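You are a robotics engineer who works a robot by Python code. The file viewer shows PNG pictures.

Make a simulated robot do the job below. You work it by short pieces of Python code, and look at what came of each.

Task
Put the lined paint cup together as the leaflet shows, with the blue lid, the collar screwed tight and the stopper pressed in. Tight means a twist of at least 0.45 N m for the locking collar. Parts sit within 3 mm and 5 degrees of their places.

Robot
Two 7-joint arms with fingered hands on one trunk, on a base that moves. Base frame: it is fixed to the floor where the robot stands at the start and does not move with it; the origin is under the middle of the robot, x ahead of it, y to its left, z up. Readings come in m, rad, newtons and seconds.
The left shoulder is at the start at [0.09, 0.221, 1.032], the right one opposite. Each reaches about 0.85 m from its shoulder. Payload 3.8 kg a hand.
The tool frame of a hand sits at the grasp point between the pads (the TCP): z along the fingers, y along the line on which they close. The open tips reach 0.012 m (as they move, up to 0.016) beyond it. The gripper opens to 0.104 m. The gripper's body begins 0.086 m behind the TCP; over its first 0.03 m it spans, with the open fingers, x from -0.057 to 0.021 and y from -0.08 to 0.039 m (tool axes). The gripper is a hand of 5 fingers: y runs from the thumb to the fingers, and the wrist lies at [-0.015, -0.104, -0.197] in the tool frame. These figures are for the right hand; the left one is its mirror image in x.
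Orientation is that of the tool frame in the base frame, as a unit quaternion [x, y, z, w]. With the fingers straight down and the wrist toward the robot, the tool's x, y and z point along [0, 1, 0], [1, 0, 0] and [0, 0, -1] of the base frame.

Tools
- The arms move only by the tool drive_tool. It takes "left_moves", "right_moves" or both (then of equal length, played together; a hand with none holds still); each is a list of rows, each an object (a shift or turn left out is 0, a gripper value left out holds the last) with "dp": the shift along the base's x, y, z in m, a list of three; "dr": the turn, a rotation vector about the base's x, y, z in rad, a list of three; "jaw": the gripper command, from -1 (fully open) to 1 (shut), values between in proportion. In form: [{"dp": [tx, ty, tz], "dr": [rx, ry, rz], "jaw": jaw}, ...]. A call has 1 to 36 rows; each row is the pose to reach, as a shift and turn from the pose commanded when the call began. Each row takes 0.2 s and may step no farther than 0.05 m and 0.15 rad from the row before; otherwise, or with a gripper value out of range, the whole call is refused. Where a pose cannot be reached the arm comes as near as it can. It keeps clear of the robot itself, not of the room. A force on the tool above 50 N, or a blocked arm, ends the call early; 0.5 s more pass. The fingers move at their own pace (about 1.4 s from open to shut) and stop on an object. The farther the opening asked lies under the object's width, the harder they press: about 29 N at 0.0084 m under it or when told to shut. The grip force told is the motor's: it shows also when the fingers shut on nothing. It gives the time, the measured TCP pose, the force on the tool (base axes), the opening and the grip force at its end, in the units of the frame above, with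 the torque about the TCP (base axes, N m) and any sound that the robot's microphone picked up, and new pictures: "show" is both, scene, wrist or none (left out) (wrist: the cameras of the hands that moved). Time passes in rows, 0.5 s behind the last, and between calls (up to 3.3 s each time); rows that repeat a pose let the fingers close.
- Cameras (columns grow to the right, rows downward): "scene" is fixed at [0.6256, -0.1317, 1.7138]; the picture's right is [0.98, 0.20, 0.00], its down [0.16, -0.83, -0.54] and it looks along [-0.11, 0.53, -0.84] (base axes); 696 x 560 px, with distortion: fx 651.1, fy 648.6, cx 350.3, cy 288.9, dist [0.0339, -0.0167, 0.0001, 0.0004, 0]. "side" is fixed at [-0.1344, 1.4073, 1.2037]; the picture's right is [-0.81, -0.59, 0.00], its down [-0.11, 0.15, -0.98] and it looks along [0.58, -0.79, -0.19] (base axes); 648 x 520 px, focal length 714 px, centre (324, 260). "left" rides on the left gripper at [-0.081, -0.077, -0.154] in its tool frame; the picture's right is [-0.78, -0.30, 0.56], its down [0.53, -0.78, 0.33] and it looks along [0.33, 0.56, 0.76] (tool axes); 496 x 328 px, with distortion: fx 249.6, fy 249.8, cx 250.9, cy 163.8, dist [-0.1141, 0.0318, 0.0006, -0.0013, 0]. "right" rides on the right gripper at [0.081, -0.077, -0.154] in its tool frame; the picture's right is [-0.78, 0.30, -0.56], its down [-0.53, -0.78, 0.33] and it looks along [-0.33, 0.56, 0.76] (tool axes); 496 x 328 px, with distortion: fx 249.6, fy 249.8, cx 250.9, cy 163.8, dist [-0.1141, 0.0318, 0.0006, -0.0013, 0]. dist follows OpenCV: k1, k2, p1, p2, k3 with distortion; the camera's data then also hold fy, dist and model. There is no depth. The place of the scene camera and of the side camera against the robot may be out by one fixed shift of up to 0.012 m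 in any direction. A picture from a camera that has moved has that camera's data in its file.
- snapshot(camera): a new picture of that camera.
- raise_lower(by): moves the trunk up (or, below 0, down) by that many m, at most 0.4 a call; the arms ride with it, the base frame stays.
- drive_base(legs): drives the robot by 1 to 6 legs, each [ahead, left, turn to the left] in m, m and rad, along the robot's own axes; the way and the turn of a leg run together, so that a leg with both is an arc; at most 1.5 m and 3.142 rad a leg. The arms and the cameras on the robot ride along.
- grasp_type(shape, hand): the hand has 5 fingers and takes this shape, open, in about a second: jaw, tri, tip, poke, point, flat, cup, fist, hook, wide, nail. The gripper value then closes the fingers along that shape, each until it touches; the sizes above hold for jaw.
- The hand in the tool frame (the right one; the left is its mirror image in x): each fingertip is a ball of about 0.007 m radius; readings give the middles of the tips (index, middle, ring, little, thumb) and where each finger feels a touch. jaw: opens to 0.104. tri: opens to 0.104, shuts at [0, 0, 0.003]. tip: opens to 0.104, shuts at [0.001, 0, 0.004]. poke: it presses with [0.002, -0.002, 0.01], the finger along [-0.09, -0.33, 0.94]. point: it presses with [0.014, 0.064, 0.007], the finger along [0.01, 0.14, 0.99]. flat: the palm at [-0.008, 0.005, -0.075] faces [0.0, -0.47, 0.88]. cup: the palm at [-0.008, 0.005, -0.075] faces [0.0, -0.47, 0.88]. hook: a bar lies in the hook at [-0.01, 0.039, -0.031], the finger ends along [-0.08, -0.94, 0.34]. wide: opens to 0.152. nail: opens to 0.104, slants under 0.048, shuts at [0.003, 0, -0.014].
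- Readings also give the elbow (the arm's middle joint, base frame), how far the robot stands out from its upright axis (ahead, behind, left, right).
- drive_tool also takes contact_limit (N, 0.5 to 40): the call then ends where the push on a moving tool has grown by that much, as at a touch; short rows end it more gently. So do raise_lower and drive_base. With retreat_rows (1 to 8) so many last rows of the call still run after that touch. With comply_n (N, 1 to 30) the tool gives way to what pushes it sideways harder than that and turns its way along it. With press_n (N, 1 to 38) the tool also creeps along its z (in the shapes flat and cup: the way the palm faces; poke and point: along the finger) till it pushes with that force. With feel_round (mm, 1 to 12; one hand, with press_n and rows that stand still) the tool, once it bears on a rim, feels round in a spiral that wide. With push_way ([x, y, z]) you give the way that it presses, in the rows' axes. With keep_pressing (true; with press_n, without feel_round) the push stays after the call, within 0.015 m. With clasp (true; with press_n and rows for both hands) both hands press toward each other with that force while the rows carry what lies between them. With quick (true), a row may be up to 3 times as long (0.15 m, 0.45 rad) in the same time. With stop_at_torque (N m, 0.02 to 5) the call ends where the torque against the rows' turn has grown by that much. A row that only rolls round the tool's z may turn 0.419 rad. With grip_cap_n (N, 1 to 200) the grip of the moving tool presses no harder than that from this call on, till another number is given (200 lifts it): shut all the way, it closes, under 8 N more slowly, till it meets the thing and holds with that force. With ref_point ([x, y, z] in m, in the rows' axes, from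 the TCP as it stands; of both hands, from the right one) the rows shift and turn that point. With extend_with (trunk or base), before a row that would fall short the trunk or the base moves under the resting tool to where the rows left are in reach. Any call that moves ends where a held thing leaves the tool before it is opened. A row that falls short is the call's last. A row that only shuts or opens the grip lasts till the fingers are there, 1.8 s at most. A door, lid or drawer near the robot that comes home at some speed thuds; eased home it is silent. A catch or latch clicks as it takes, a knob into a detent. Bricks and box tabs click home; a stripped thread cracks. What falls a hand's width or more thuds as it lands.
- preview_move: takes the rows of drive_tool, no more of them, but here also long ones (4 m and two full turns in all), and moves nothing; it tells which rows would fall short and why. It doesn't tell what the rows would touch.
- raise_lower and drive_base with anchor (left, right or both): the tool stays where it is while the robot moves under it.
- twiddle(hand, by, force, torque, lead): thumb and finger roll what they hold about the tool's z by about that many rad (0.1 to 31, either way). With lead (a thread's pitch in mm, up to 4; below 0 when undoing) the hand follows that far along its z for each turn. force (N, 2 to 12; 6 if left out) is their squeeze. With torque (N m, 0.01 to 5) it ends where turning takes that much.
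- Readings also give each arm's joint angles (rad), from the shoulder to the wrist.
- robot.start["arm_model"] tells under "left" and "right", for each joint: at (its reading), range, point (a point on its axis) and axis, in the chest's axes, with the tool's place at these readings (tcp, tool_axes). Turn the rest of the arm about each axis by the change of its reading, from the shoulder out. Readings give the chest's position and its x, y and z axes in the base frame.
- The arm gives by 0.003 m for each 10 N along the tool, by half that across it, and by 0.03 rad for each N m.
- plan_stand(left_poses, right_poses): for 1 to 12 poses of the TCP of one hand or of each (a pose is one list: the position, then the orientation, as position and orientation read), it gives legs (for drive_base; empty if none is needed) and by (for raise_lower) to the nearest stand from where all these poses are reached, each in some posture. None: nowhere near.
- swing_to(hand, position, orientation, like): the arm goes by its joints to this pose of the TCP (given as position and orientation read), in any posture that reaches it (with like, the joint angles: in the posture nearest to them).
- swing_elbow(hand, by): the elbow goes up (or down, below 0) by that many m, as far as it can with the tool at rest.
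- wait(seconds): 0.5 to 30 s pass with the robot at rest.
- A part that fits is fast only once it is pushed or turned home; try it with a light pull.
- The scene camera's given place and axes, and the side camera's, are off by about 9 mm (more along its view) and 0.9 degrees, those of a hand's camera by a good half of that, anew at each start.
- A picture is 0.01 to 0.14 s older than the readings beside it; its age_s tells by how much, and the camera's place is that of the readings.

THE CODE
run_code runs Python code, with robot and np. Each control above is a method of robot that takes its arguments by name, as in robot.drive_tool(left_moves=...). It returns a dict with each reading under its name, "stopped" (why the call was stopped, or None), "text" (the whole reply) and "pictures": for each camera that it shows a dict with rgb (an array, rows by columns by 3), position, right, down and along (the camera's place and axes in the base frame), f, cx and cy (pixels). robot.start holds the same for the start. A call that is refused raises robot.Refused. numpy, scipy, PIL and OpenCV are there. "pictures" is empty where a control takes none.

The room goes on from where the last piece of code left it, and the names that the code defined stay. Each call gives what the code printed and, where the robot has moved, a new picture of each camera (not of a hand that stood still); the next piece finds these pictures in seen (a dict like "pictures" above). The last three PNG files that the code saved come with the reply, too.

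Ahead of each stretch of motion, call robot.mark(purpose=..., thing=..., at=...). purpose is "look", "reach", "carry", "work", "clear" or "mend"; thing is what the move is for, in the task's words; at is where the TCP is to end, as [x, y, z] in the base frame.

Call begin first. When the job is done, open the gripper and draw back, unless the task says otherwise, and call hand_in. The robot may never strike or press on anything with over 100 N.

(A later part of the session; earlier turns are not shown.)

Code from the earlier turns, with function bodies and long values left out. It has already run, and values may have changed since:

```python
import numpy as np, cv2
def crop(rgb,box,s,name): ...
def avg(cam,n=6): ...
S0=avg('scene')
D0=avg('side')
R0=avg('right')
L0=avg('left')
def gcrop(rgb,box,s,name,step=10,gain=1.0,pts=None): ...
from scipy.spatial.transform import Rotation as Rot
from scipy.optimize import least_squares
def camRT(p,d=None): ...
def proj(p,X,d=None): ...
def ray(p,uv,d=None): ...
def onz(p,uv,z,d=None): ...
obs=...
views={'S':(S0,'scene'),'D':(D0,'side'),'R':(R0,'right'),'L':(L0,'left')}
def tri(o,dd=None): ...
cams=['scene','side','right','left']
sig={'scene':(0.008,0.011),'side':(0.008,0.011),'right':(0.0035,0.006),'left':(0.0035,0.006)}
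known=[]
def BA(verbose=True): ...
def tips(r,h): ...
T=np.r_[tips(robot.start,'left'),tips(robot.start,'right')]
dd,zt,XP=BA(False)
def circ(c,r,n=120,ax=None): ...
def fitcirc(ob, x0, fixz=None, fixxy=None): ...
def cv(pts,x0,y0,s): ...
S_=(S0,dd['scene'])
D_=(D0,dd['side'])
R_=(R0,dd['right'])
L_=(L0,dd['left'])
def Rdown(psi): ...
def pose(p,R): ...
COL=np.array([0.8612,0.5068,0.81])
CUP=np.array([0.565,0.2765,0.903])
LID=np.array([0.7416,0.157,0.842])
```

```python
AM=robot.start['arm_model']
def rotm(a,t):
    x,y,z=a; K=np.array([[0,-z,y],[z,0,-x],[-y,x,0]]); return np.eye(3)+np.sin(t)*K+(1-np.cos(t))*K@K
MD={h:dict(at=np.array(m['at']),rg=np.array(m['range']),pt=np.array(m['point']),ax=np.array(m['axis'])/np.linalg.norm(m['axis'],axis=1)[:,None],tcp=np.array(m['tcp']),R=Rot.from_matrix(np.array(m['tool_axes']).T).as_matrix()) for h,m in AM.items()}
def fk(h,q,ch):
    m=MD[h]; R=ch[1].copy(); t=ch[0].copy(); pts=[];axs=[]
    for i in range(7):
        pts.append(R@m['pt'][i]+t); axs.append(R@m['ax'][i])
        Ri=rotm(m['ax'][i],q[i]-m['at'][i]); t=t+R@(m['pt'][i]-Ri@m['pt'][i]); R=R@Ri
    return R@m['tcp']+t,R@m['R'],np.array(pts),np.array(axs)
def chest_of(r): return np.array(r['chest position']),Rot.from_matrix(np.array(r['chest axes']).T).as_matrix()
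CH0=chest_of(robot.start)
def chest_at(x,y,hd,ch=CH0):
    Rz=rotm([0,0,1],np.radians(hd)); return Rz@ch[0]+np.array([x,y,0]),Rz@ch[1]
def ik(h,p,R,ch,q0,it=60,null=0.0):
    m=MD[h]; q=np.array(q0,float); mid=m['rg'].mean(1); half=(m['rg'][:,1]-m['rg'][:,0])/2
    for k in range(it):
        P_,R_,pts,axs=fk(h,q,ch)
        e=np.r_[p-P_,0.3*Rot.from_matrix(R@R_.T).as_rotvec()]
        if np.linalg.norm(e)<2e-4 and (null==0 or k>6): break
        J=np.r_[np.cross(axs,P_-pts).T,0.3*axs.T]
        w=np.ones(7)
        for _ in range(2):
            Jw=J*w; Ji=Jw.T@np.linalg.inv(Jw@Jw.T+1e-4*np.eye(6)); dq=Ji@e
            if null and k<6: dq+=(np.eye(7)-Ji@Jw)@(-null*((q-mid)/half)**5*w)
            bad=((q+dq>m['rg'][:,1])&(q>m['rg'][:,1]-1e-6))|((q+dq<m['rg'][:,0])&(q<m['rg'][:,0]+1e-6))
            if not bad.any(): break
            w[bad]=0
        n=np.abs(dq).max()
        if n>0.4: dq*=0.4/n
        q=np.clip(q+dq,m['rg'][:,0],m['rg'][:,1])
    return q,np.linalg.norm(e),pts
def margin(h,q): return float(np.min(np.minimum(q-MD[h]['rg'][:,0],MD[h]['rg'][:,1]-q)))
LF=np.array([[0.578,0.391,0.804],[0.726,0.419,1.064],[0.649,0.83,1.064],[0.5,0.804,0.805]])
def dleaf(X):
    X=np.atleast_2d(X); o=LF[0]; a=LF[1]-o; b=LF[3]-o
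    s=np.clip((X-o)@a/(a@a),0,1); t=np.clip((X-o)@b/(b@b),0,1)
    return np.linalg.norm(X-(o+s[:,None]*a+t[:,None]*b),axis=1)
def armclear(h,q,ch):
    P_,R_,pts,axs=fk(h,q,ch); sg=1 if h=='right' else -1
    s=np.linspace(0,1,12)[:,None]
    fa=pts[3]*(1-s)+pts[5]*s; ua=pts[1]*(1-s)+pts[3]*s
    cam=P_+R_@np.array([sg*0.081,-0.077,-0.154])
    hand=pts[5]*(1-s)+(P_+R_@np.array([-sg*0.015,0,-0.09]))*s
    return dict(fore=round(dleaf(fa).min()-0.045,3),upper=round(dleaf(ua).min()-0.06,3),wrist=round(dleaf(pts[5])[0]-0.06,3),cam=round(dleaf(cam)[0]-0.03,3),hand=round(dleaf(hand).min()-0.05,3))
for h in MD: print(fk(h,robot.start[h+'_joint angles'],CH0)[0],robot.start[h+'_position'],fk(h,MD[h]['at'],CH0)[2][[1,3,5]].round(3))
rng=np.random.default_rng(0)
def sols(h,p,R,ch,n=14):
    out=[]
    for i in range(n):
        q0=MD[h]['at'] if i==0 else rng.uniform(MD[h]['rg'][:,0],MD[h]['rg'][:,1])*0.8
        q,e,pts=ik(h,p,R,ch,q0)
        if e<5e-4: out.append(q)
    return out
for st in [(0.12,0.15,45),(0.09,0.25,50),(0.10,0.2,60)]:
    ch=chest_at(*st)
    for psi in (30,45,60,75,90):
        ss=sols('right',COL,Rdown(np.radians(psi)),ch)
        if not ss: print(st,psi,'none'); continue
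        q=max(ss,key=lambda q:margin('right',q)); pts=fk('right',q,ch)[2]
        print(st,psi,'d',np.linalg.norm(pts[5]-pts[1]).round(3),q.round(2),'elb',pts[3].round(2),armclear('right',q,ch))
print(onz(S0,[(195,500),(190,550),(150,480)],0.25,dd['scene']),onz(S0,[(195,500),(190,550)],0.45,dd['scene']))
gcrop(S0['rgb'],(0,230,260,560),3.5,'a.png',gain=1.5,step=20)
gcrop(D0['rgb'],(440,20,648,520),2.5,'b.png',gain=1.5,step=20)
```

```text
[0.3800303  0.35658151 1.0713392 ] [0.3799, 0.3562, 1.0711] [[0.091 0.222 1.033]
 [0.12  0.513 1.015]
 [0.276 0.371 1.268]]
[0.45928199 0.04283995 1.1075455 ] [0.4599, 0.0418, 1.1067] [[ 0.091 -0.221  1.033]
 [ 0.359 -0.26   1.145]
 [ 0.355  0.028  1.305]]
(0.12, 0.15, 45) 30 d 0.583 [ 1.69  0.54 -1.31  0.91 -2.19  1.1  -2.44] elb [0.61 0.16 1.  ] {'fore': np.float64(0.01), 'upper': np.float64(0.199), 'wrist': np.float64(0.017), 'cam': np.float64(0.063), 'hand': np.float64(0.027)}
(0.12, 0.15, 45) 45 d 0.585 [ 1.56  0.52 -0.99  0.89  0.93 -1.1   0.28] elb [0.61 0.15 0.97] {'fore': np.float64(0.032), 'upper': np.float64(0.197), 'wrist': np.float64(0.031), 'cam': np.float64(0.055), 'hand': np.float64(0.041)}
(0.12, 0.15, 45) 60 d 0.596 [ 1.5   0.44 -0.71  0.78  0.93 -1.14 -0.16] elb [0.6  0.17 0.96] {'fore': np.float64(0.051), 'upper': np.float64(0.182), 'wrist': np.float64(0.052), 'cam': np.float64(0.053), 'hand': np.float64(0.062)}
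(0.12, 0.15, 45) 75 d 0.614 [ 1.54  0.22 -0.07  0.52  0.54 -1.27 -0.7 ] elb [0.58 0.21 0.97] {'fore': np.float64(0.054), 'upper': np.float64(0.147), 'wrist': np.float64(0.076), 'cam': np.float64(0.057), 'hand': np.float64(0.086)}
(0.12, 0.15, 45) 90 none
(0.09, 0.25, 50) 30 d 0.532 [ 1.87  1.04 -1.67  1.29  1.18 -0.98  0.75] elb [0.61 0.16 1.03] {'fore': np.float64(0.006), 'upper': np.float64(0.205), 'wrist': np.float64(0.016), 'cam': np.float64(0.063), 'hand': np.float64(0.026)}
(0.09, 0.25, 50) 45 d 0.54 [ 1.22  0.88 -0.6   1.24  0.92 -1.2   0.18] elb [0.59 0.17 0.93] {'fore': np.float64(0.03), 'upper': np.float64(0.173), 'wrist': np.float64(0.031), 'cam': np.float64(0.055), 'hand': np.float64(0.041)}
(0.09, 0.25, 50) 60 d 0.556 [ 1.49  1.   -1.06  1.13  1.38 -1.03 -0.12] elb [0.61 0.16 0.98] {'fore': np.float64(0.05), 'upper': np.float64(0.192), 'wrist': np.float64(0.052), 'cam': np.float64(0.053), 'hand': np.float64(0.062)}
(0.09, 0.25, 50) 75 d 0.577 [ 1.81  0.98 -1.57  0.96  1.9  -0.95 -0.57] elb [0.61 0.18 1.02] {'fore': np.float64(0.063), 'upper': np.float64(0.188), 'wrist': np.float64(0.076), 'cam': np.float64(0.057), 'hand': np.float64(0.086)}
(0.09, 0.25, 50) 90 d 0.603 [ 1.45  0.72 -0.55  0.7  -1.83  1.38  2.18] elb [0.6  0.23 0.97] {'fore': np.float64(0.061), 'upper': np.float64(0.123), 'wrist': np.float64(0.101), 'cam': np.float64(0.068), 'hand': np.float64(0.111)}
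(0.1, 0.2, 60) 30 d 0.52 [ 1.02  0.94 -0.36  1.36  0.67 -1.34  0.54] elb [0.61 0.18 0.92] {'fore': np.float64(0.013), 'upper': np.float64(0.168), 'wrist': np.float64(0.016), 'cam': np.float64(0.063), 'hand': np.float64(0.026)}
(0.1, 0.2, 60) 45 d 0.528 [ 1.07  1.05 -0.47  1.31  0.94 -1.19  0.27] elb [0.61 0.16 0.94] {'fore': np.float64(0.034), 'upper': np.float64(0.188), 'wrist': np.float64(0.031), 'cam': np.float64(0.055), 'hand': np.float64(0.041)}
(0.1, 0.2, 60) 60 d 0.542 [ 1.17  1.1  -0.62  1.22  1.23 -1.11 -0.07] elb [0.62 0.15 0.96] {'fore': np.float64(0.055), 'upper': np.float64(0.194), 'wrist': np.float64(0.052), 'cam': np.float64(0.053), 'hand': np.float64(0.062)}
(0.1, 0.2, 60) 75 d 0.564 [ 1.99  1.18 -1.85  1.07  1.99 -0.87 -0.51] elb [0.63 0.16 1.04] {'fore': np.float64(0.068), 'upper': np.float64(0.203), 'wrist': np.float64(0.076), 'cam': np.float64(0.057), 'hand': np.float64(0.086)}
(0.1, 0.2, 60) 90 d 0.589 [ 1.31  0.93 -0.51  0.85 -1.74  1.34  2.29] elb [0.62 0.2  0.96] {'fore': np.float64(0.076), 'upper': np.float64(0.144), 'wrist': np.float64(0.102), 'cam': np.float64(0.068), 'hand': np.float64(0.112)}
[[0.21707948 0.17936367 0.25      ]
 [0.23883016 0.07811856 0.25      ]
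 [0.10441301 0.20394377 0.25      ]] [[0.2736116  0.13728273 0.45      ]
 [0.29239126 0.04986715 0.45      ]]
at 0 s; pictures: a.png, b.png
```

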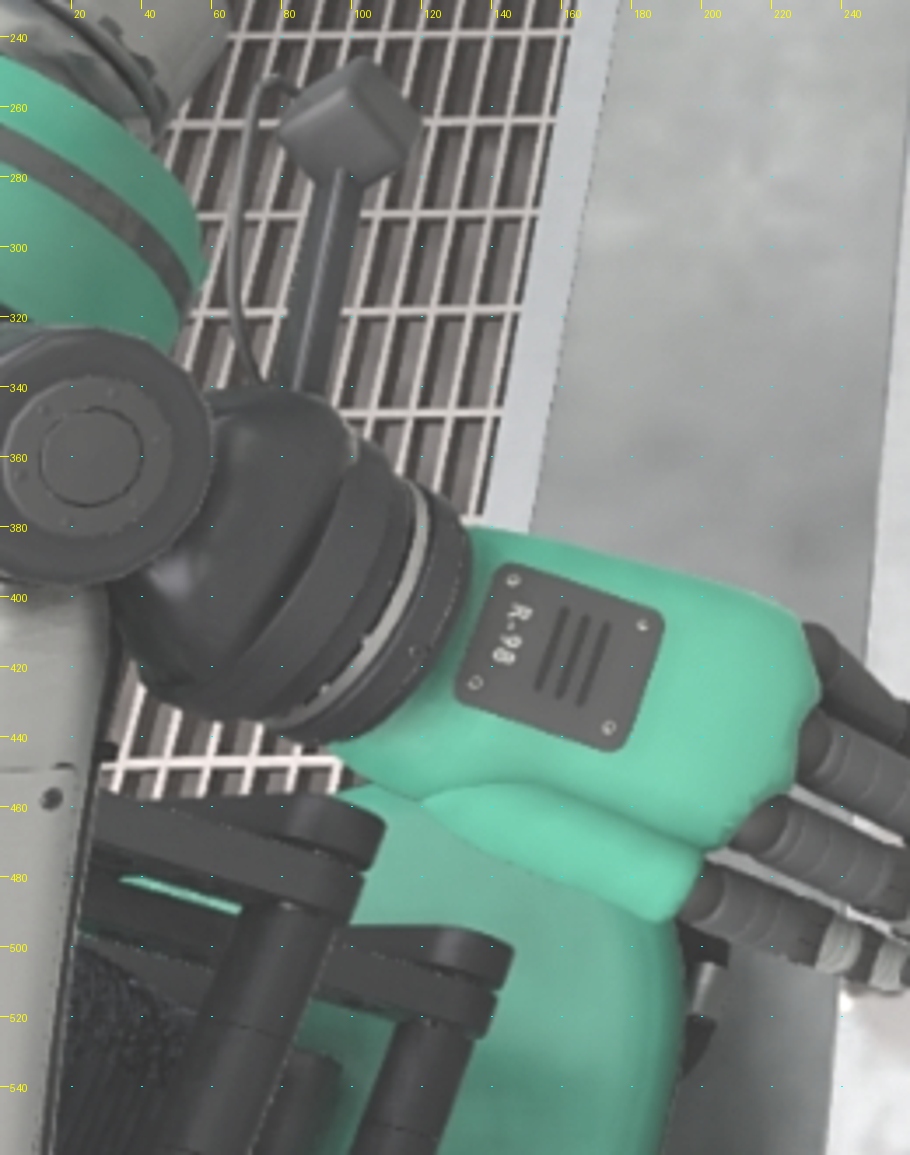

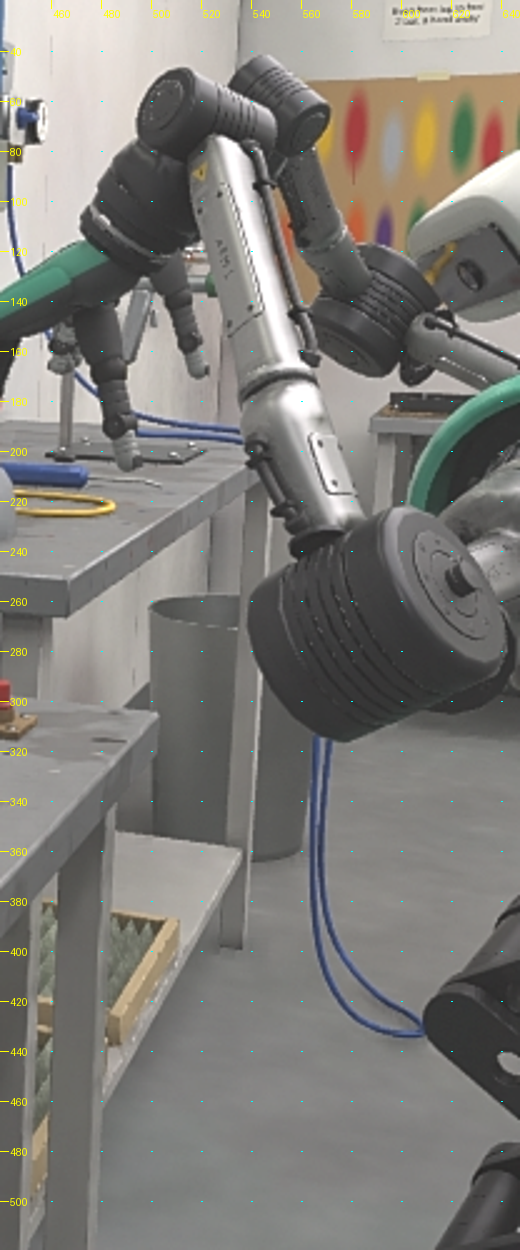

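```python
from scipy.interpolate import CubicSpline, PchipInterpolator
from scipy.spatial.transform import RotationSpline, Slerp
last=robot.start
def cur(h,r=None):
    r=r or last
    return np.array(r[h+'_position'],float),Rot.from_quat(r[h+'_orientation']).as_matrix()
CMD={h:cur(h) for h in ('left','right')}
def dense(way,N=400):
    # way: list of (p,R); smooth curve through them, parameter = effort
    P_=np.array([w[0] for w in way]); Rs=Rot.from_matrix(np.array([w[1] for w in way]))
    d=[max(np.linalg.norm(P_[i+1]-P_[i])/0.05,(Rs[i+1]*Rs[i].inv()).magnitude()/0.15,1e-3) for i in range(len(way)-1)]
    t=np.r_[0,np.cumsum(d)]; s=np.linspace(0,t[-1],N)
    pp=PchipInterpolator(t,P_)(s)
    rv=np.array([(r*Rs[0].inv()).as_rotvec() for r in Rs])
    for i in range(1,len(rv)):
        n=np.linalg.norm(rv[i])
        if n>1e-6:
            alt=rv[i]*(1-2*np.pi/n)
            if np.linalg.norm(alt-rv[i-1])<np.linalg.norm(rv[i]-rv[i-1]): rv[i]=alt
    rr=PchipInterpolator(t,rv)(s)
    e=np.maximum(np.linalg.norm(np.diff(pp,axis=0),axis=1)/0.05,np.linalg.norm(np.diff(rr,axis=0),axis=1)/0.15)+1e-9
    return pp,rr,np.r_[0,np.cumsum(e)]
def prof(n,a=0.25):
    u=np.linspace(0,1,1001); v=np.minimum(1,np.minimum(u,1-u)/a); v=np.sin(v*np.pi/2); c=np.cumsum(v); c=(c-c[0])/(c[-1]-c[0])
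    return np.interp(np.arange(1,n+1)/n,u,c)
def nrows(h,way,speed=0.75):
    return max(3,int(np.ceil(dense([CMD[h]]+way)[2][-1]/speed/0.82))+1)
def mkrows(h,way,n=None,speed=0.75,jaw=None):
    pp,rr,e=dense([CMD[h]]+way); n=n or nrows(h,way,speed)
    s=prof(n)*e[-1]; rows=[]
    for k,x in enumerate(s):
        row={'dp':[float(np.interp(x,e,pp[:,i])-CMD[h][0][i]) for i in range(3)],'dr':[float(np.interp(x,e,rr[:,i])) for i in range(3)]}
        if jaw is not None: row['jaw']=float(jaw(k/(n-1)) if callable(jaw) else jaw)
        rows.append(row)
    return rows
def endpose(h,rows,c=None):
    c=c or CMD[h]; r=rows[-1]
    return c[0]+np.array(r.get('dp',[0,0,0])),Rot.from_rotvec(r.get('dr',[0,0,0])).as_matrix()@c[1]
def drive(left=None,right=None,quiet=False,**kw):
    global last
    a={}
    if left: a['left_moves']=left
    if right: a['right_moves']=right
    r=robot.drive_tool(**a,**kw); last=r
    for h,rows in (('left',left),('right',right)):
        if rows:
            CMD[h]=endpose(h,rows)
            if r['stopped'] or any(k in kw for k in ('press_n','comply_n','ref_point')): CMD[h]=cur(h,r)
    if not quiet: print(r['text'])
    return r
def simrows(h,rows,q,ch,c=None,show=3):
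    c=c or CMD[h]
    for k,row in enumerate(rows):
        p,R=endpose(h,[row],c); q,e,pts=ik(h,p,R,ch,q,null=0.05)
        if k%show==show-1 or k==len(rows)-1: print(k,p.round(3),'err %.4f'%e,q.round(2),'elb',pts[3].round(2),'leaf',min(armclear(h,q,ch).values()))
    return q
def Rx(d): return rotm([1,0,0],np.radians(d))
def Ry(d): return rotm([0,1,0],np.radians(d))
def Rz(d): return rotm([0,0,1],np.radians(d))
RD=Rdown(0)
G1=np.array([0.4443,0.5023-0.0015,0.879])
wL=[(G1+[0,-0.004,0.06],RD),(G1,RD)]
r1=mkrows('left',wL)
qL=simrows('left',r1,np.array(last['left_joint angles']),CH0)
HL=np.array([0.44,0.29,1.04]); HR=HL+[0,-0.074,0]
save=dict(CMD); CMD['left']=(G1,RD)
wL2=[(G1+[0,-0.003,0.04],RD),(np.array([0.44,0.42,1.01]),Rx(-35)@RD),(HL,Rx(-90)@RD)]
r2=mkrows('left',wL2); print(); qL2=simrows('left',r2,qL,CH0)
CMD.update(save)
wR=[(HR+[0,-0.06,0],Rx(90)@RD)]
r3=mkrows('right',wR); print(); qR=simrows('right',r3,np.array(last['right_joint angles']),CH0)
CMD['right']=(HR,Rx(90)@RD)
wR2=[(np.array([0.50,0.22,1.05]),Rz(10)@Rx(45)@RD),(CUP+[0,0,0.11],Rz(20)@RD),(CUP,Rz(20)@RD)]
r4=mkrows('right',wR2); print(); qR2=simrows('right',r4,qR,CH0)
CMD.update(save)
def coarse(h,way): return [{'dp':[float(v) for v in p-CMD[h][0]],'dr':[float(v) for v in Rot.from_matrix(R@CMD[h][1].T).as_rotvec()]} for p,R in way]
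print(robot.preview_move(left_moves=coarse('left',wL+wL2))['text'])
print(robot.preview_move(right_moves=coarse('right',wR+[(HR,Rx(90)@RD)]+wR2))['text'])
```

```text
2 [0.408 0.415 1.045] err 0.0000 [ 0.43  1.31  0.75  2.09  1.48 -1.88  0.35] elb [0.12 0.51 0.98] leaf 0.254
5 [0.44  0.483 0.979] err 0.0000 [ 0.22  1.18  0.82  1.96  1.32 -1.75  0.09] elb [0.11 0.5  0.94] leaf 0.183
8 [0.444 0.501 0.889] err 0.0000 [ 0.02  1.01  0.84  1.99  1.21 -1.58 -0.02] elb [0.07 0.48 0.9 ] leaf 0.131
9 [0.444 0.501 0.879] err 0.0000 [-0.01  1.    0.85  1.99  1.2  -1.55 -0.03] elb [0.07 0.48 0.89] leaf 0.126

2 [0.444 0.497 0.925] err 0.0000 [-0.02  1.12  0.91  1.97  1.3  -1.59  0.04] elb [0.08 0.49 0.93] leaf 0.15
5 [0.442 0.46  0.984] err 0.0000 [ 0.04  1.23  0.95  1.87  1.6  -1.63  0.2 ] elb [0.09 0.5  0.95] leaf 0.18
8 [0.44  0.421 1.009] err 0.0000 [ 0.05  1.21  0.94  1.83  1.83 -1.58  0.35] elb [0.09 0.5  0.95] leaf 0.188
11 [0.44  0.379 1.025] err 0.0000 [ 0.06  1.12  0.91  1.86  2.   -1.48  0.5 ] elb [0.08 0.49 0.93] leaf 0.188
14 [0.44  0.336 1.036] err 0.0000 [ 0.08  0.97  0.84  1.96  2.1  -1.34  0.64] elb [0.08 0.48 0.88] leaf 0.185
17 [0.44  0.299 1.04 ] err 0.0000 [ 0.11  0.79  0.76  2.07  2.13 -1.21  0.75] elb [0.08 0.44 0.84] leaf 0.181
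19 [0.44 0.29 1.04] err 0.0000 [ 0.13  0.72  0.74  2.1   2.11 -1.19  0.78] elb [0.08 0.43 0.83] leaf 0.18

2 [0.458 0.052 1.101] err 0.0000 [ 2.29  0.34 -1.21  1.78 -1.7   1.79 -1.67] elb [ 0.34 -0.29  1.16] leaf 0.439
5 [0.454 0.073 1.088] err 0.0000 [ 2.22  0.47 -1.21  1.95 -1.72  1.52 -1.47] elb [ 0.34 -0.33  1.14] leaf 0.434
8 [0.451 0.095 1.075] err 0.0000 [ 2.09  0.59 -1.21  2.12 -1.86  1.27 -1.25] elb [ 0.34 -0.36  1.1 ] leaf 0.423
11 [0.447 0.117 1.063] err 0.0000 [ 1.93  0.66 -1.24  2.26 -2.15  1.02 -0.97] elb [ 0.34 -0.38  1.06] leaf 0.405
14 [0.443 0.139 1.05 ] err 0.0000 [ 1.66  0.64 -1.23  2.33 -2.61  0.87 -0.67] elb [ 0.34 -0.37  0.99] leaf 0.38
17 [0.44  0.155 1.041] err 0.0000 [ 1.03  0.38 -0.91  2.32 -2.86  0.86 -0.97] elb [ 0.29 -0.31  0.84] leaf 0.358
18 [0.44  0.156 1.04 ] err 0.0000 [ 0.94  0.32 -0.86  2.32 -2.86  0.87 -1.06] elb [ 0.28 -0.29  0.82] leaf 0.356

2 [0.449 0.216 1.044] err 0.0000 [ 0.98  0.04 -0.85  2.14 -2.84  1.02 -1.28] elb [ 0.29 -0.21  0.82] leaf 0.309
5 [0.469 0.217 1.049] err 0.0000 [ 1.32  0.11 -0.89  2.   -2.52  1.17 -1.36] elb [ 0.35 -0.23  0.9 ] leaf 0.304
8 [0.493 0.219 1.05 ] err 0.0000 [ 1.65  0.12 -0.99  1.77 -2.23  1.26 -1.52] elb [ 0.38 -0.23  0.99] leaf 0.29
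11 [0.518 0.229 1.048] err 0.0000 [ 1.92  0.02 -1.13  1.47 -2.02  1.32 -1.75] elb [ 0.38 -0.2   1.06] leaf 0.262
14 [0.543 0.252 1.039] err 0.0000 [ 2.13 -0.2  -1.28  1.07 -1.88  1.36 -2.03] elb [ 0.36 -0.14  1.12] leaf 0.218
17 [0.565 0.276 1.003] err 0.0298 [ 2.18 -0.4  -1.4   0.74 -1.89  1.36 -2.25] elb [ 0.32 -0.08  1.15] leaf 0.177
20 [0.565 0.276 0.921] err 0.0037 [ 2.08 -0.4  -1.57  0.85 -1.89  1.24 -2.16] elb [ 0.34 -0.08  1.09] leaf 0.134
22 [0.565 0.276 0.903] err 0.0026 [ 2.03 -0.4  -1.57  0.86 -1.93  1.24 -2.15] elb [ 0.34 -0.08  1.08] leaf 0.127
every row is in reach
left fingertips at the last pose, as now bent (base frame): [[0.498, 0.287, 1.046], [0.499, 0.286, 1.029], [0.5, 0.29, 1.012], [0.497, 0.309, 0.997], [0.381, 0.288, 1.04]]
right hand would fall short: row 2, 4, 5 (row 2: joint 5 at its end (1 is at the shoulder); short by 0.038 m and 0.0 rad; the last pose is in reach with the trunk moved by -0.05 m; with extend_with the robot looks for a place from which the rows are in reach)
right fingertips at the last pose, as now bent (base frame): [[0.617, 0.302, 0.901], [0.623, 0.287, 0.9], [0.629, 0.271, 0.904], [0.633, 0.256, 0.923], [0.509, 0.257, 0.902]]
at 0 s; pictures: scene, side
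```

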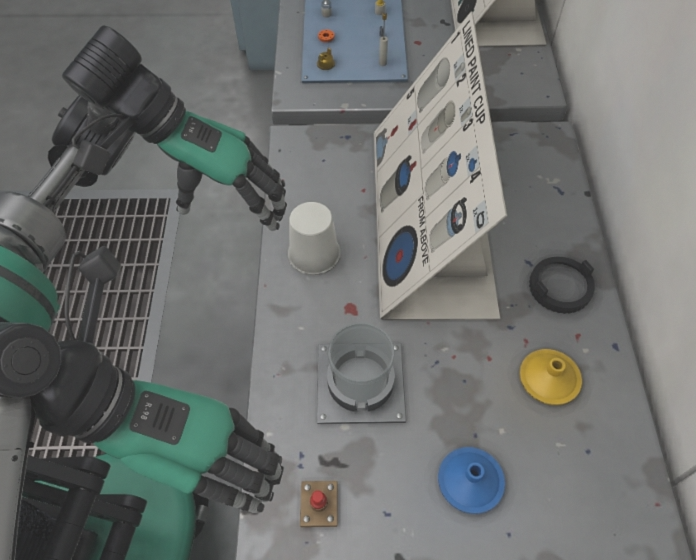

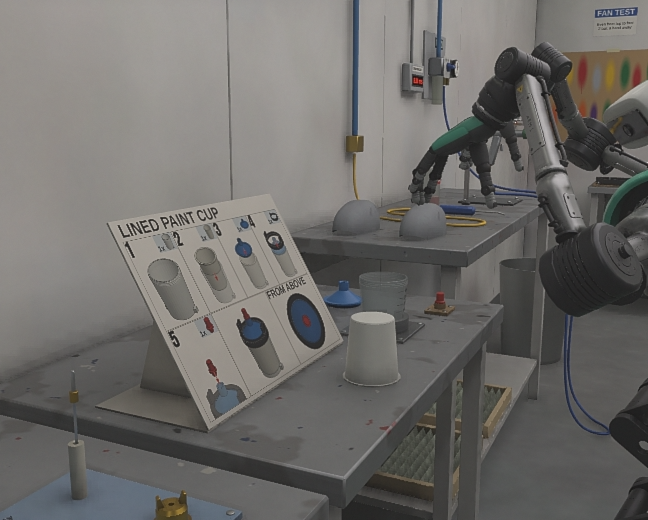

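```python
def torobot(way,st):
    Ri=Rz(-st[2]); return [(Ri@(p-np.array([st[0],st[1],0])),Ri@R) for p,R in way]
def test(st,psiL,psiR,hx=0.42,hz=1.04,sim=False):
    Rs=Rz(st[2]); o=np.array([st[0],st[1],0])
    HL=o+Rs@np.array([hx,0.05,hz]); HR=o+Rs@np.array([hx,0.05-0.074,hz])
    RL=Rz(psiL)@RD
    wL=[(G1+[0,0,0.06],RL),(G1,RL),(G1+[0,0,0.05],RL),((G1+HL)/2+[0,0,0.06],Rs@Rx(-40)@Rz((psiL-st[2])/2)@RD),(HL,Rs@Rx(-90)@RD)]
    RR=Rz(psiR)@RD
    wR=[(HR+Rs@[0,-0.07,0],Rs@Rx(90)@RD),(HR,Rs@Rx(90)@RD),(CUP+[0,0,0.115],RR),(CUP,RR),(CUP+[0,0,0.05],RR),(LID+[0,0,0.06],RR),(LID,RR),(CUP+[0,0,0.07],RR),(CUP+[0,0,0.03],RR)]
    print(st,psiL,psiR,HL.round(3))
    print(' L',robot.preview_move(left_moves=coarse('left',torobot(wL,st)))['text'].split('\n')[0])
    print(' R',robot.preview_move(right_moves=coarse('right',torobot(wR,st)))['text'].split('\n')[0])
    if sim:
        for h,w in (('left',wL),('right',wR)):
            q=np.array(last[h+'_joint angles']); c=CMD[h]
            for p,R in torobot(w,st):
                pp,rr,e=dense([c,(p,R)],12)
                for a,b in zip(pp,rr): q,er,pts=ik(h,a,Rot.from_rotvec(b).as_matrix()@c[1],CH0,q,null=0.05)
                c=(p,R); print('  ',h,p.round(3),'%.4f'%er,q.round(2),pts[3].round(2))
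test((0.04,0.17,8),-5,20,sim=True)
test((0.05,0.2,10),-10,20,hx=0.44,sim=True)
test((0.03,0.2,10),0,20,hx=0.46,sim=True)
```

```text
(0.04, 0.17, 8) -5 20 [0.449 0.278 1.04 ]
 L left hand would fall short: row 5 (row 5: joint 4 at its end (1 is at the shoulder); short by 0.045 m and 0.349 rad; the last pose is in reach with the trunk moved by 0.05 m; with extend_with the robot looks for a place from which the rows are in reach)
 R right hand would fall short: row 1, 2, 3 (row 1: joint 4 at its end (1 is at the shoulder); short by 0.036 m and 0.349 rad; another posture of the arm reaches the last pose; with extend_with the robot looks for a place from which the rows are in reach)
   left [0.446 0.271 0.939] 0.0000 [ 0.2   1.5   0.49  2.37  1.47 -1.35  0.57] [0.12 0.51 1.02]
   left [0.446 0.271 0.879] 0.0000 [ 0.04  1.36  0.46  2.42  1.26 -1.31  0.55] [0.11 0.51 0.98]
   left [0.446 0.271 0.929] 0.0000 [ 0.1   1.48  0.55  2.38  1.44 -1.34  0.57] [0.11 0.51 1.02]
   left [0.433 0.161 1.02 ] 0.0000 [ 0.2   1.47  0.58  2.4   1.78 -1.01  0.99] [0.11 0.51 1.02]
   left [0.42 0.05 1.04] 0.0193 [-0.46  1.65  0.7   2.51  1.98  0.08  1.16] [0.14 0.51 1.05]
   right [ 0.42  -0.094  1.04 ] 0.0116 [ 2.19  1.71 -1.92  2.51 -0.19  0.14 -3.  ] [ 0.08 -0.51  1.02]
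   right [ 0.42  -0.024  1.04 ] 0.0209 [ 1.86  1.41 -1.61  2.51 -0.21 -0.14 -2.96] [ 0.17 -0.5   1.03]
   right [0.535 0.032 1.018] 0.0000 [ 2.55  0.4  -1.8   1.74 -1.52  1.24 -1.99] [ 0.31 -0.31  1.21]
   right [0.535 0.032 0.903] 0.0000 [ 2.22  0.45 -1.74  1.89 -1.89  1.26 -1.82] [ 0.35 -0.32  1.13]
   right [0.535 0.032 0.953] 0.0000 [ 2.24  0.45 -1.62  1.84 -1.82  1.35 -1.91] [ 0.35 -0.32  1.13]
   right [ 0.693 -0.111  0.902] 0.0000 [ 2.04  0.6  -1.65  1.4  -1.81  1.09 -2.47] [ 0.34 -0.36  1.08]
   right [ 0.693 -0.111  0.842] 0.0000 [ 1.96  0.61 -1.69  1.42 -1.89  1.   -2.41] [ 0.35 -0.36  1.05]
   right [0.535 0.032 0.973] 0.0000 [ 2.23  0.44 -1.56  1.81 -1.8   1.4  -1.94] [ 0.35 -0.32  1.13]
   right [0.535 0.032 0.933] 0.0000 [ 2.19  0.45 -1.63  1.86 -1.87  1.34 -1.88] [ 0.35 -0.32  1.12]
(0.05, 0.2, 10) -10 20 [0.475 0.326 1.04 ]
 L left hand would fall short: row 5 (row 5: joint 4 at its end (1 is at the shoulder); short by 0.006 m and 0.052 rad; the last pose is in reach with the trunk moved by 0.05 m; with extend_with the robot looks for a place from which the rows are in reach)
 R right hand would fall short: row 2, 3, 4, 5, 6, 7, 8, 9 (row 2: joint 4, 7 at its end (1 is at the shoulder); short by 0.051 m and 0.0 rad; another posture of the arm reaches the last pose; with extend_with the robot looks for a place from which the rows are in reach)
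   left [0.441 0.228 0.939] 0.0000 [ 0.21  1.7   0.43  2.4   1.58 -1.16  0.58] [0.12 0.51 1.08]
   left [0.441 0.228 0.879] 0.0000 [ 0.15  1.59  0.3   2.45  1.35 -1.12  0.61] [0.12 0.51 1.04]
   left [0.441 0.228 0.929] 0.0000 [ 0.24  1.69  0.37  2.41  1.55 -1.15  0.59] [0.12 0.51 1.08]
   left [0.44  0.139 1.02 ] 0.0000 [ 0.27  1.59  0.45  2.39  1.82 -0.85  0.97] [0.12 0.51 1.05]
   left [0.44 0.05 1.04] 0.0073 [-1.15  1.64  1.43  2.51  0.14 -0.07  3.  ] [0.14 0.51 1.03]
   right [ 0.44  -0.094  1.04 ] 0.0001 [ 2.38  1.68 -2.11  2.5  -0.37  0.1  -2.82] [ 0.09 -0.51  1.02]
   right [ 0.44  -0.024  1.04 ] 0.0044 [ 2.35  1.37 -2.11  2.51 -0.51 -0.21 -2.61] [ 0.17 -0.5   1.06]
   right [ 0.52  -0.014  1.018] 0.0000 [ 2.58  0.56 -1.8   1.88 -1.53  1.27 -1.98] [ 0.29 -0.35  1.2 ]
   right [ 0.52  -0.014  0.903] 0.0000 [ 2.21  0.61 -1.72  2.03 -1.91  1.3  -1.82] [ 0.33 -0.36  1.12]
   right [ 0.52  -0.014  0.953] 0.0000 [ 2.23  0.61 -1.6   1.98 -1.82  1.39 -1.9 ] [ 0.33 -0.36  1.13]
   right [ 0.674 -0.162  0.902] 0.0000 [ 2.04  0.77 -1.63  1.53 -1.83  1.11 -2.47] [ 0.32 -0.4   1.07]
   right [ 0.674 -0.162  0.842] 0.0000 [ 1.94  0.78 -1.67  1.56 -1.92  1.02 -2.41] [ 0.32 -0.4   1.05]
   right [ 0.52  -0.014  0.973] 0.0000 [ 2.21  0.6  -1.53  1.95 -1.81  1.44 -1.93] [ 0.33 -0.36  1.12]
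   right [ 0.52  -0.014  0.933] 0.0000 [ 2.18  0.61 -1.61  2.   -1.88  1.38 -1.87] [ 0.33 -0.36  1.11]
(0.03, 0.2, 10) 0 20 [0.474 0.329 1.04 ]
 L every row is in reach
 R right hand would fall short: row 3, 4, 5, 6, 7, 8, 9 (row 3: joint 1, 3 at its end (1 is at the shoulder); short by 0.066 m and 1.274 rad; another posture of the arm reaches the last pose; with extend_with the robot looks for a place from which the rows are in reach)
   left [0.46  0.224 0.939] 0.0000 [ 0.13  1.89  0.46  2.37  1.54 -1.08  0.84] [0.13 0.5  1.13]
   left [0.46  0.224 0.879] 0.0000 [ 0.03  1.85  0.36  2.42  1.32 -0.99  0.93] [0.14 0.5  1.11]
   left [0.46  0.224 0.929] 0.0000 [ 0.12  1.88  0.45  2.38  1.5  -1.07  0.85] [0.13 0.5  1.13]
   left [0.46  0.137 1.02 ] 0.0000 [ 0.11  1.73  0.58  2.33  1.83 -0.79  1.06] [0.13 0.51 1.09]
   left [0.46 0.05 1.04] 0.0000 [-0.1   1.94  0.3   2.46  1.9   0.33  1.39] [0.16 0.49 1.13]
   right [ 0.46  -0.094  1.04 ] 0.0002 [ 2.75  1.62 -2.48  2.43 -0.18  0.1  -3.  ] [ 0.11 -0.51  1.02]
   right [ 0.46  -0.024  1.04 ] 0.0000 [ 2.17  1.35 -1.92  2.46 -0.42 -0.19 -2.71] [ 0.18 -0.5   1.05]
   right [ 0.54  -0.018  1.018] 0.0000 [ 2.54  0.55 -1.79  1.82 -1.55  1.27 -2.02] [ 0.3  -0.35  1.19]
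   right [ 0.54  -0.018  0.903] 0.0000 [ 2.19  0.6  -1.72  1.97 -1.91  1.27 -1.87] [ 0.33 -0.36  1.11]
   right [ 0.54  -0.018  0.953] 0.0000 [ 2.22  0.6  -1.61  1.92 -1.83  1.37 -1.95] [ 0.33 -0.36  1.12]
   right [ 0.693 -0.166  0.902] 0.0000 [ 2.03  0.72 -1.63  1.43 -1.8   1.1  -2.53] [ 0.33 -0.39  1.07]
   right [ 0.693 -0.166  0.842] 0.0000 [ 1.94  0.73 -1.67  1.45 -1.89  1.   -2.47] [ 0.33 -0.39  1.05]
   right [ 0.54  -0.018  0.973] 0.0000 [ 2.21  0.59 -1.55  1.89 -1.81  1.42 -1.98] [ 0.33 -0.36  1.12]
   right [ 0.54  -0.018  0.933] 0.0000 [ 2.17  0.6  -1.61  1.94 -1.88  1.36 -1.93] [ 0.34 -0.36  1.11]
at 0 s; pictures: scene, side
```

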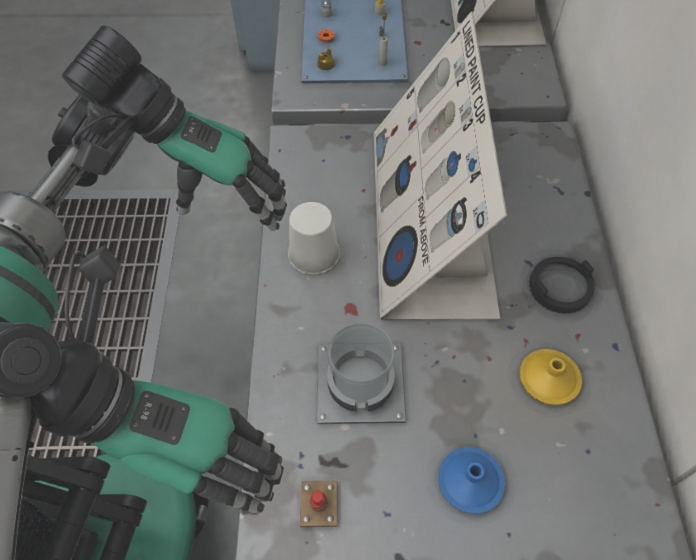

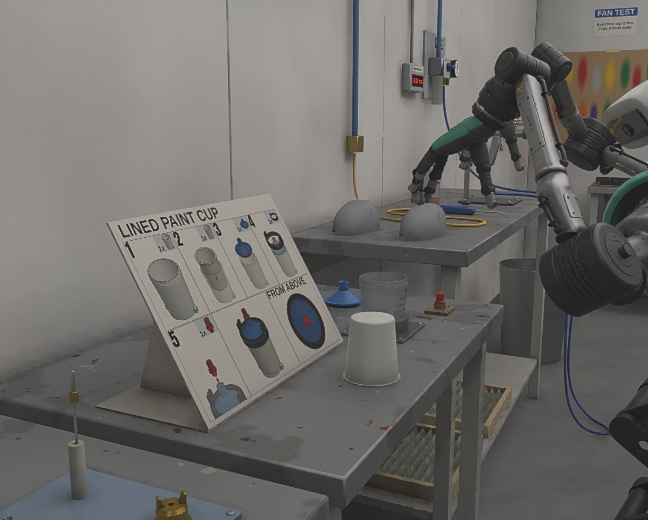

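```python
def simway(h,w,st,q=None,c=None,verbose=False):
    q=np.array(last[h+'_joint angles']) if q is None else q; c=c or CMD[h]; out=[];worst=0
    for p,R in torobot(w,st):
        pp,rr,e=dense([c,(p,R)],8)
        for a,b in zip(pp[1:],rr[1:]):
            q,er,pts=ik(h,a,Rot.from_rotvec(b).as_matrix()@c[1],CH0,q,null=0.05,it=25); worst=max(worst,er)
        c=(p,R); out.append(q.copy())
        if verbose: print('  ',h,p.round(3),'%.4f'%er,q.round(2),pts[3].round(2))
    return np.array(out),worst
def hw(st,hx,hy,hz,roll,psiL=0,psiR=20):
    Rs=Rz(st[2]); o=np.array([st[0],st[1],0])
    HL=o+Rs@np.array([hx,hy+0.037,hz]); HR=o+Rs@np.array([hx,hy-0.037,hz])
    RL=Rz(psiL)@RD; RR=Rz(psiR)@RD
    RHL=Rs@Ry(-roll)@Rx(-90)@RD; RHR=Rs@Ry(-roll)@Rx(90)@RD
    wL=[(G1+[0,0,0.06],RL),(G1,RL),(G1+[0,0,0.06],RL),(HL,RHL)]
    wR=[(HR+Rs@[0,-0.06,0],RHR),(HR,RHR),(CUP+[0,0,0.115],RR),(CUP,RR)]
    return wL,wR,HL
for st in [(0.02,0.13,5),(0.04,0.15,8)]:
  for hx,hy,hz in [(0.50,0.06,1.08),(0.53,0.03,1.10),(0.53,0.07,1.10),(0.56,0.05,1.10)]:
    for roll in (0,25):
        wL,wR,HL=hw(st,hx,hy,hz,roll)
        a,ea=simway('left',wL,st); b,eb=simway('right',wR,st)
        pl=robot.preview_move(left_moves=coarse('left',torobot(wL,st)))['text'].split('\n')[0][:40]
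        pr=robot.preview_move(right_moves=coarse('right',torobot(wR,st)))['text'].split('\n')[0][:40]
        print(st,hx,hy,hz,roll,HL.round(2),'L',a[-1].round(1),round(ea,3),'R',b[1].round(1),round(eb,3),'|',pl,'|',pr)
```

```text
(0.02, 0.13, 5) 0.5 0.06 1.08 0 [0.51 0.27 1.08] L [-0.9  1.7  1.3  2.3  2.9 -0.1  0.4] 0.0 R [ 1.1  0.9 -0.7  2.3 -2.2  0.6 -1.1] 0.0 | every row is in reach | every row is in reach
(0.02, 0.13, 5) 0.5 0.06 1.08 25 [0.51 0.27 1.08] L [ 0.6  0.9 -0.1  2.2  2.  -0.4  0.5] 0.0 R [ 0.9  0.7 -0.6  2.2 -2.2  0.3 -1.8] 0.0 | every row is in reach | every row is in reach
(0.02, 0.13, 5) 0.53 0.03 1.1 0 [0.54 0.24 1.1 ] L [-0.9  1.8  1.3  2.2  2.8 -0.1  0.5] 0.0 R [ 1.3  1.  -0.7  2.2 -2.   0.5 -1.3] 0.0 | every row is in reach | every row is in reach
(0.02, 0.13, 5) 0.53 0.03 1.1 25 [0.54 0.24 1.1 ] L [-1.1  1.9  1.4  2.1  1.2  0.3  1.6] 0.009 R [ 1.   0.8 -0.6  2.1 -1.8  0.2 -2. ] 0.0 | every row is in reach | every row is in reach
(0.02, 0.13, 5) 0.53 0.07 1.1 0 [0.54 0.28 1.1 ] L [-0.9  1.7  1.3  2.1  2.9 -0.2  0.4] 0.0 R [ 1.3  0.8 -0.7  2.2 -2.2  0.6 -1.2] 0.0 | every row is in reach | every row is in reach
(0.02, 0.13, 5) 0.53 0.07 1.1 25 [0.54 0.28 1.1 ] L [ 0.8  1.  -0.3  2.1  2.3 -0.3  0.3] 0.0 R [ 1.   0.7 -0.6  2.1 -2.1  0.3 -1.8] 0.0 | every row is in reach | every row is in reach
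(0.02, 0.13, 5) 0.56 0.05 1.1 0 [0.57 0.27 1.1 ] L [-1.   1.9  1.4  2.   2.8 -0.2  0.4] 0.0 R [ 1.3  0.8 -0.8  2.1 -2.   0.5 -1.3] 0.0 | every row is in reach | every row is in reach
(0.02, 0.13, 5) 0.56 0.05 1.1 25 [0.57 0.27 1.1 ] L [-1.2  1.9  1.6  2.1  2.9 -0.1  0.1] 0.057 R [ 1.2  0.8 -0.7  2.  -1.8  0.2 -2. ] 0.0 | every row is in reach | every row is in reach
(0.04, 0.15, 8) 0.5 0.06 1.08 0 [0.52 0.32 1.08] L [-0.9  1.7  1.3  2.3  2.9 -0.1  0.4] 0.0 R [ 1.1  0.9 -0.7  2.3 -2.2  0.6 -1.1] 0.0 | every row is in reach | every row is in reach
(0.04, 0.15, 8) 0.5 0.06 1.08 25 [0.52 0.32 1.08] L [ 0.6  0.9 -0.1  2.2  2.  -0.4  0.5] 0.0 R [ 0.9  0.7 -0.6  2.2 -2.2  0.3 -1.8] 0.0 | every row is in reach | every row is in reach
(0.04, 0.15, 8) 0.53 0.03 1.1 0 [0.56 0.29 1.1 ] L [-0.9  1.8  1.3  2.2  2.8 -0.1  0.5] 0.0 R [ 1.3  1.  -0.7  2.2 -2.   0.5 -1.3] 0.0 | every row is in reach | every row is in reach
(0.04, 0.15, 8) 0.53 0.03 1.1 25 [0.56 0.29 1.1 ] L [-1.2  1.9  1.6  2.2  2.9 -0.   0.1] 0.102 R [ 1.   0.8 -0.6  2.1 -1.8  0.2 -2. ] 0.0 | every row is in reach | every row is in reach
(0.04, 0.15, 8) 0.53 0.07 1.1 0 [0.55 0.33 1.1 ] L [-0.9  1.7  1.3  2.1  2.9 -0.2  0.4] 0.0 R [ 1.3  0.8 -0.7  2.2 -2.2  0.6 -1.2] 0.0 | every row is in reach | every row is in reach
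(0.04, 0.15, 8) 0.53 0.07 1.1 25 [0.55 0.33 1.1 ] L [ 0.8  1.  -0.3  2.1  2.2 -0.4  0.3] 0.0 R [ 1.   0.7 -0.6  2.1 -2.1  0.3 -1.8] 0.0 | every row is in reach | every row is in reach
(0.04, 0.15, 8) 0.56 0.05 1.1 0 [0.58 0.31 1.1 ] L [-1.   1.9  1.4  2.   2.8 -0.2  0.4] 0.0 R [ 1.3  0.8 -0.8  2.1 -2.   0.5 -1.3] 0.0 | every row is in reach | every row is in reach
(0.04, 0.15, 8) 0.56 0.05 1.1 25 [0.58 0.31 1.1 ] L [-1.2  1.9  1.6  2.1  2.9 -0.1  0.1] 0.057 R [ 1.2  0.8 -0.7  2.  -1.8  0.2 -2. ] 0.0 | every row is in reach | every row is in reach
at 0 s; pictures: scene, side
```

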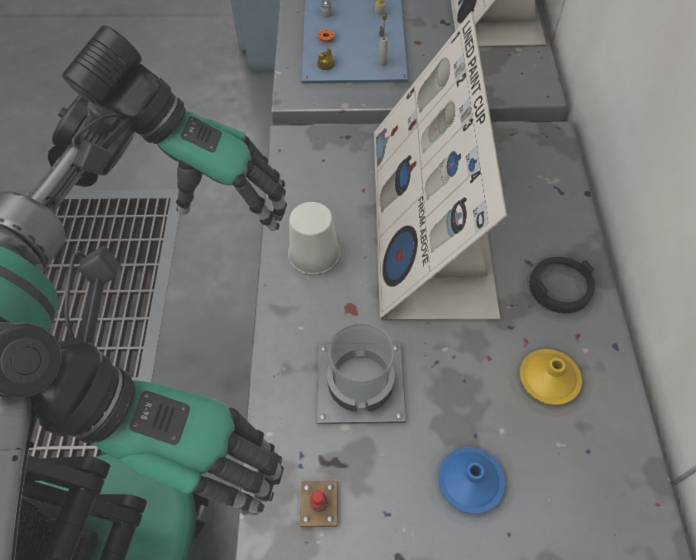

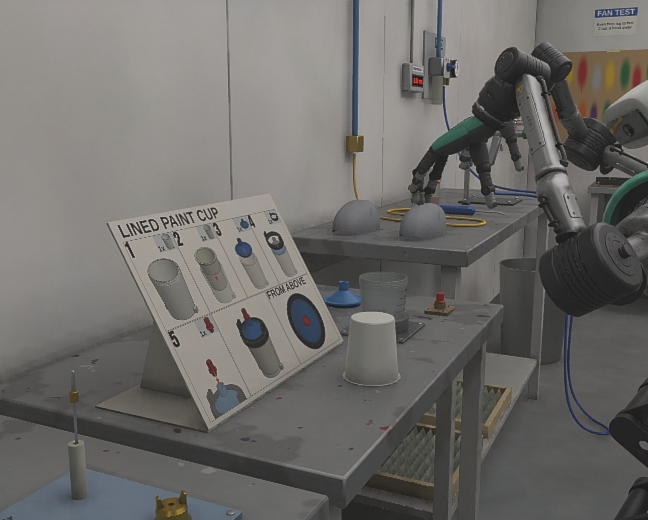

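```python
robot.mark(purpose='reach',thing='liner',at=[0.375,0.517,1.071])
r=robot.drive_base(legs=[[0.03,0.13,0.087]]); last=r; print(r['text'])
r=robot.grasp_type(shape='tri',hand='left'); r=robot.grasp_type(shape='tri',hand='right'); last=r; print(r['text'])
for h in CMD: CMD[h]=cur(h)
```

```text
clock: 1.9
left_position: [0.3714, 0.5178, 1.0709]
left_orientation: [0.676, 0.737, -0.001, 0.0]
left_force: [-0.1, -0.2, -0.6]
left_wrist_torque: [-0.01, 0.0, -0.06]
left_gripper_width: 0.1035
left_grip_force: 0.1
left_shape: jaw
left_fingertips: [[-0.0055, 0.0582, 0.0028], [0.0104, 0.059, 0.005], [0.0281, 0.0594, 0.0], [0.0429, 0.0564, -0.0192], [0.0005, -0.0594, 0.0024]]
left_joint angles: [0.583, 1.421, 0.663, 2.201, 1.639, -1.904, 0.569]
left_elbow: [0.0974, 0.6509, 1.0123]
right_position: [0.4778, 0.2112, 1.1075]
right_orientation: [0.676, 0.737, 0.001, 0.0]
right_force: [0.4, 0.2, 0.4]
right_wrist_torque: [0.0, 0.02, -0.03]
right_gripper_width: 0.1037
right_grip_force: 0.1
right_shape: jaw
right_fingertips: [[0.0058, 0.0572, 0.0032], [-0.011, 0.0593, 0.0045], [-0.0275, 0.0598, -0.0001], [-0.0431, 0.0567, -0.0185], [-0.0002, -0.0593, 0.0014]]
right_joint angles: [2.204, 0.223, -1.089, 1.703, -1.829, 2.004, -1.791]
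right_elbow: [0.4071, -0.0997, 1.1434]
trunk travel left (down, up): [-0.125, 0.331]
robot x, y, heading: [0.0242, 0.1308, 0.087]
stands out: [0.535, 0.347, 0.582, 0.334]
chest position: [0.0756, 0.1348, 1.0421]
chest axes: [[0.9556, 0.0844, -0.2823], [-0.0878, 0.9961, 0.0006], [0.2813, 0.0242, 0.9593]]
clock: 3.7
left_position: [0.3711, 0.5196, 1.0705]
left_orientation: [0.676, 0.737, -0.001, 0.0]
left_force: [0.3, -0.5, -0.5]
left_wrist_torque: [0.0, 0.02, 0.06]
left_gripper_width: 0.1023
left_grip_force: 0.1
left_shape: tri
left_fingertips: [[-0.0069, 0.0581, 0.0032], [0.0095, 0.0588, 0.0038], [0.0255, -0.0069, -0.0557], [0.0363, -0.0081, -0.0616], [-0.0002, -0.0603, 0.0014]]
left_joint angles: [0.583, 1.421, 0.663, 2.201, 1.639, -1.904, 0.569]
left_elbow: [0.0974, 0.6509, 1.0123]
right_position: [0.4782, 0.2129, 1.1078]
right_orientation: [0.676, 0.737, 0.001, 0.0]
right_force: [0.4, 0.4, 0.7]
right_wrist_torque: [0.01, 0.0, 0.03]
right_gripper_width: 0.1021
right_grip_force: 0.0
right_shape: tri
right_fingertips: [[0.0075, 0.0583, 0.0023], [-0.0088, 0.0595, 0.0042], [-0.0258, -0.008, -0.0513], [-0.0365, -0.0086, -0.0554], [-0.0002, -0.0593, 0.0014]]
right_joint angles: [2.204, 0.223, -1.089, 1.703, -1.829, 2.004, -1.791]
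right_elbow: [0.4071, -0.0997, 1.1434]
trunk travel left (down, up): [-0.125, 0.331]
robot x, y, heading: [0.0242, 0.1307, 0.087]
stands out: [0.535, 0.347, 0.582, 0.334]
chest position: [0.0763, 0.1359, 1.0439]
chest axes: [[0.9556, 0.0842, -0.2825], [-0.0878, 0.9961, -0.0001], [0.2814, 0.0249, 0.9593]]
at 4 s; pictures: scene, right, left, side
```

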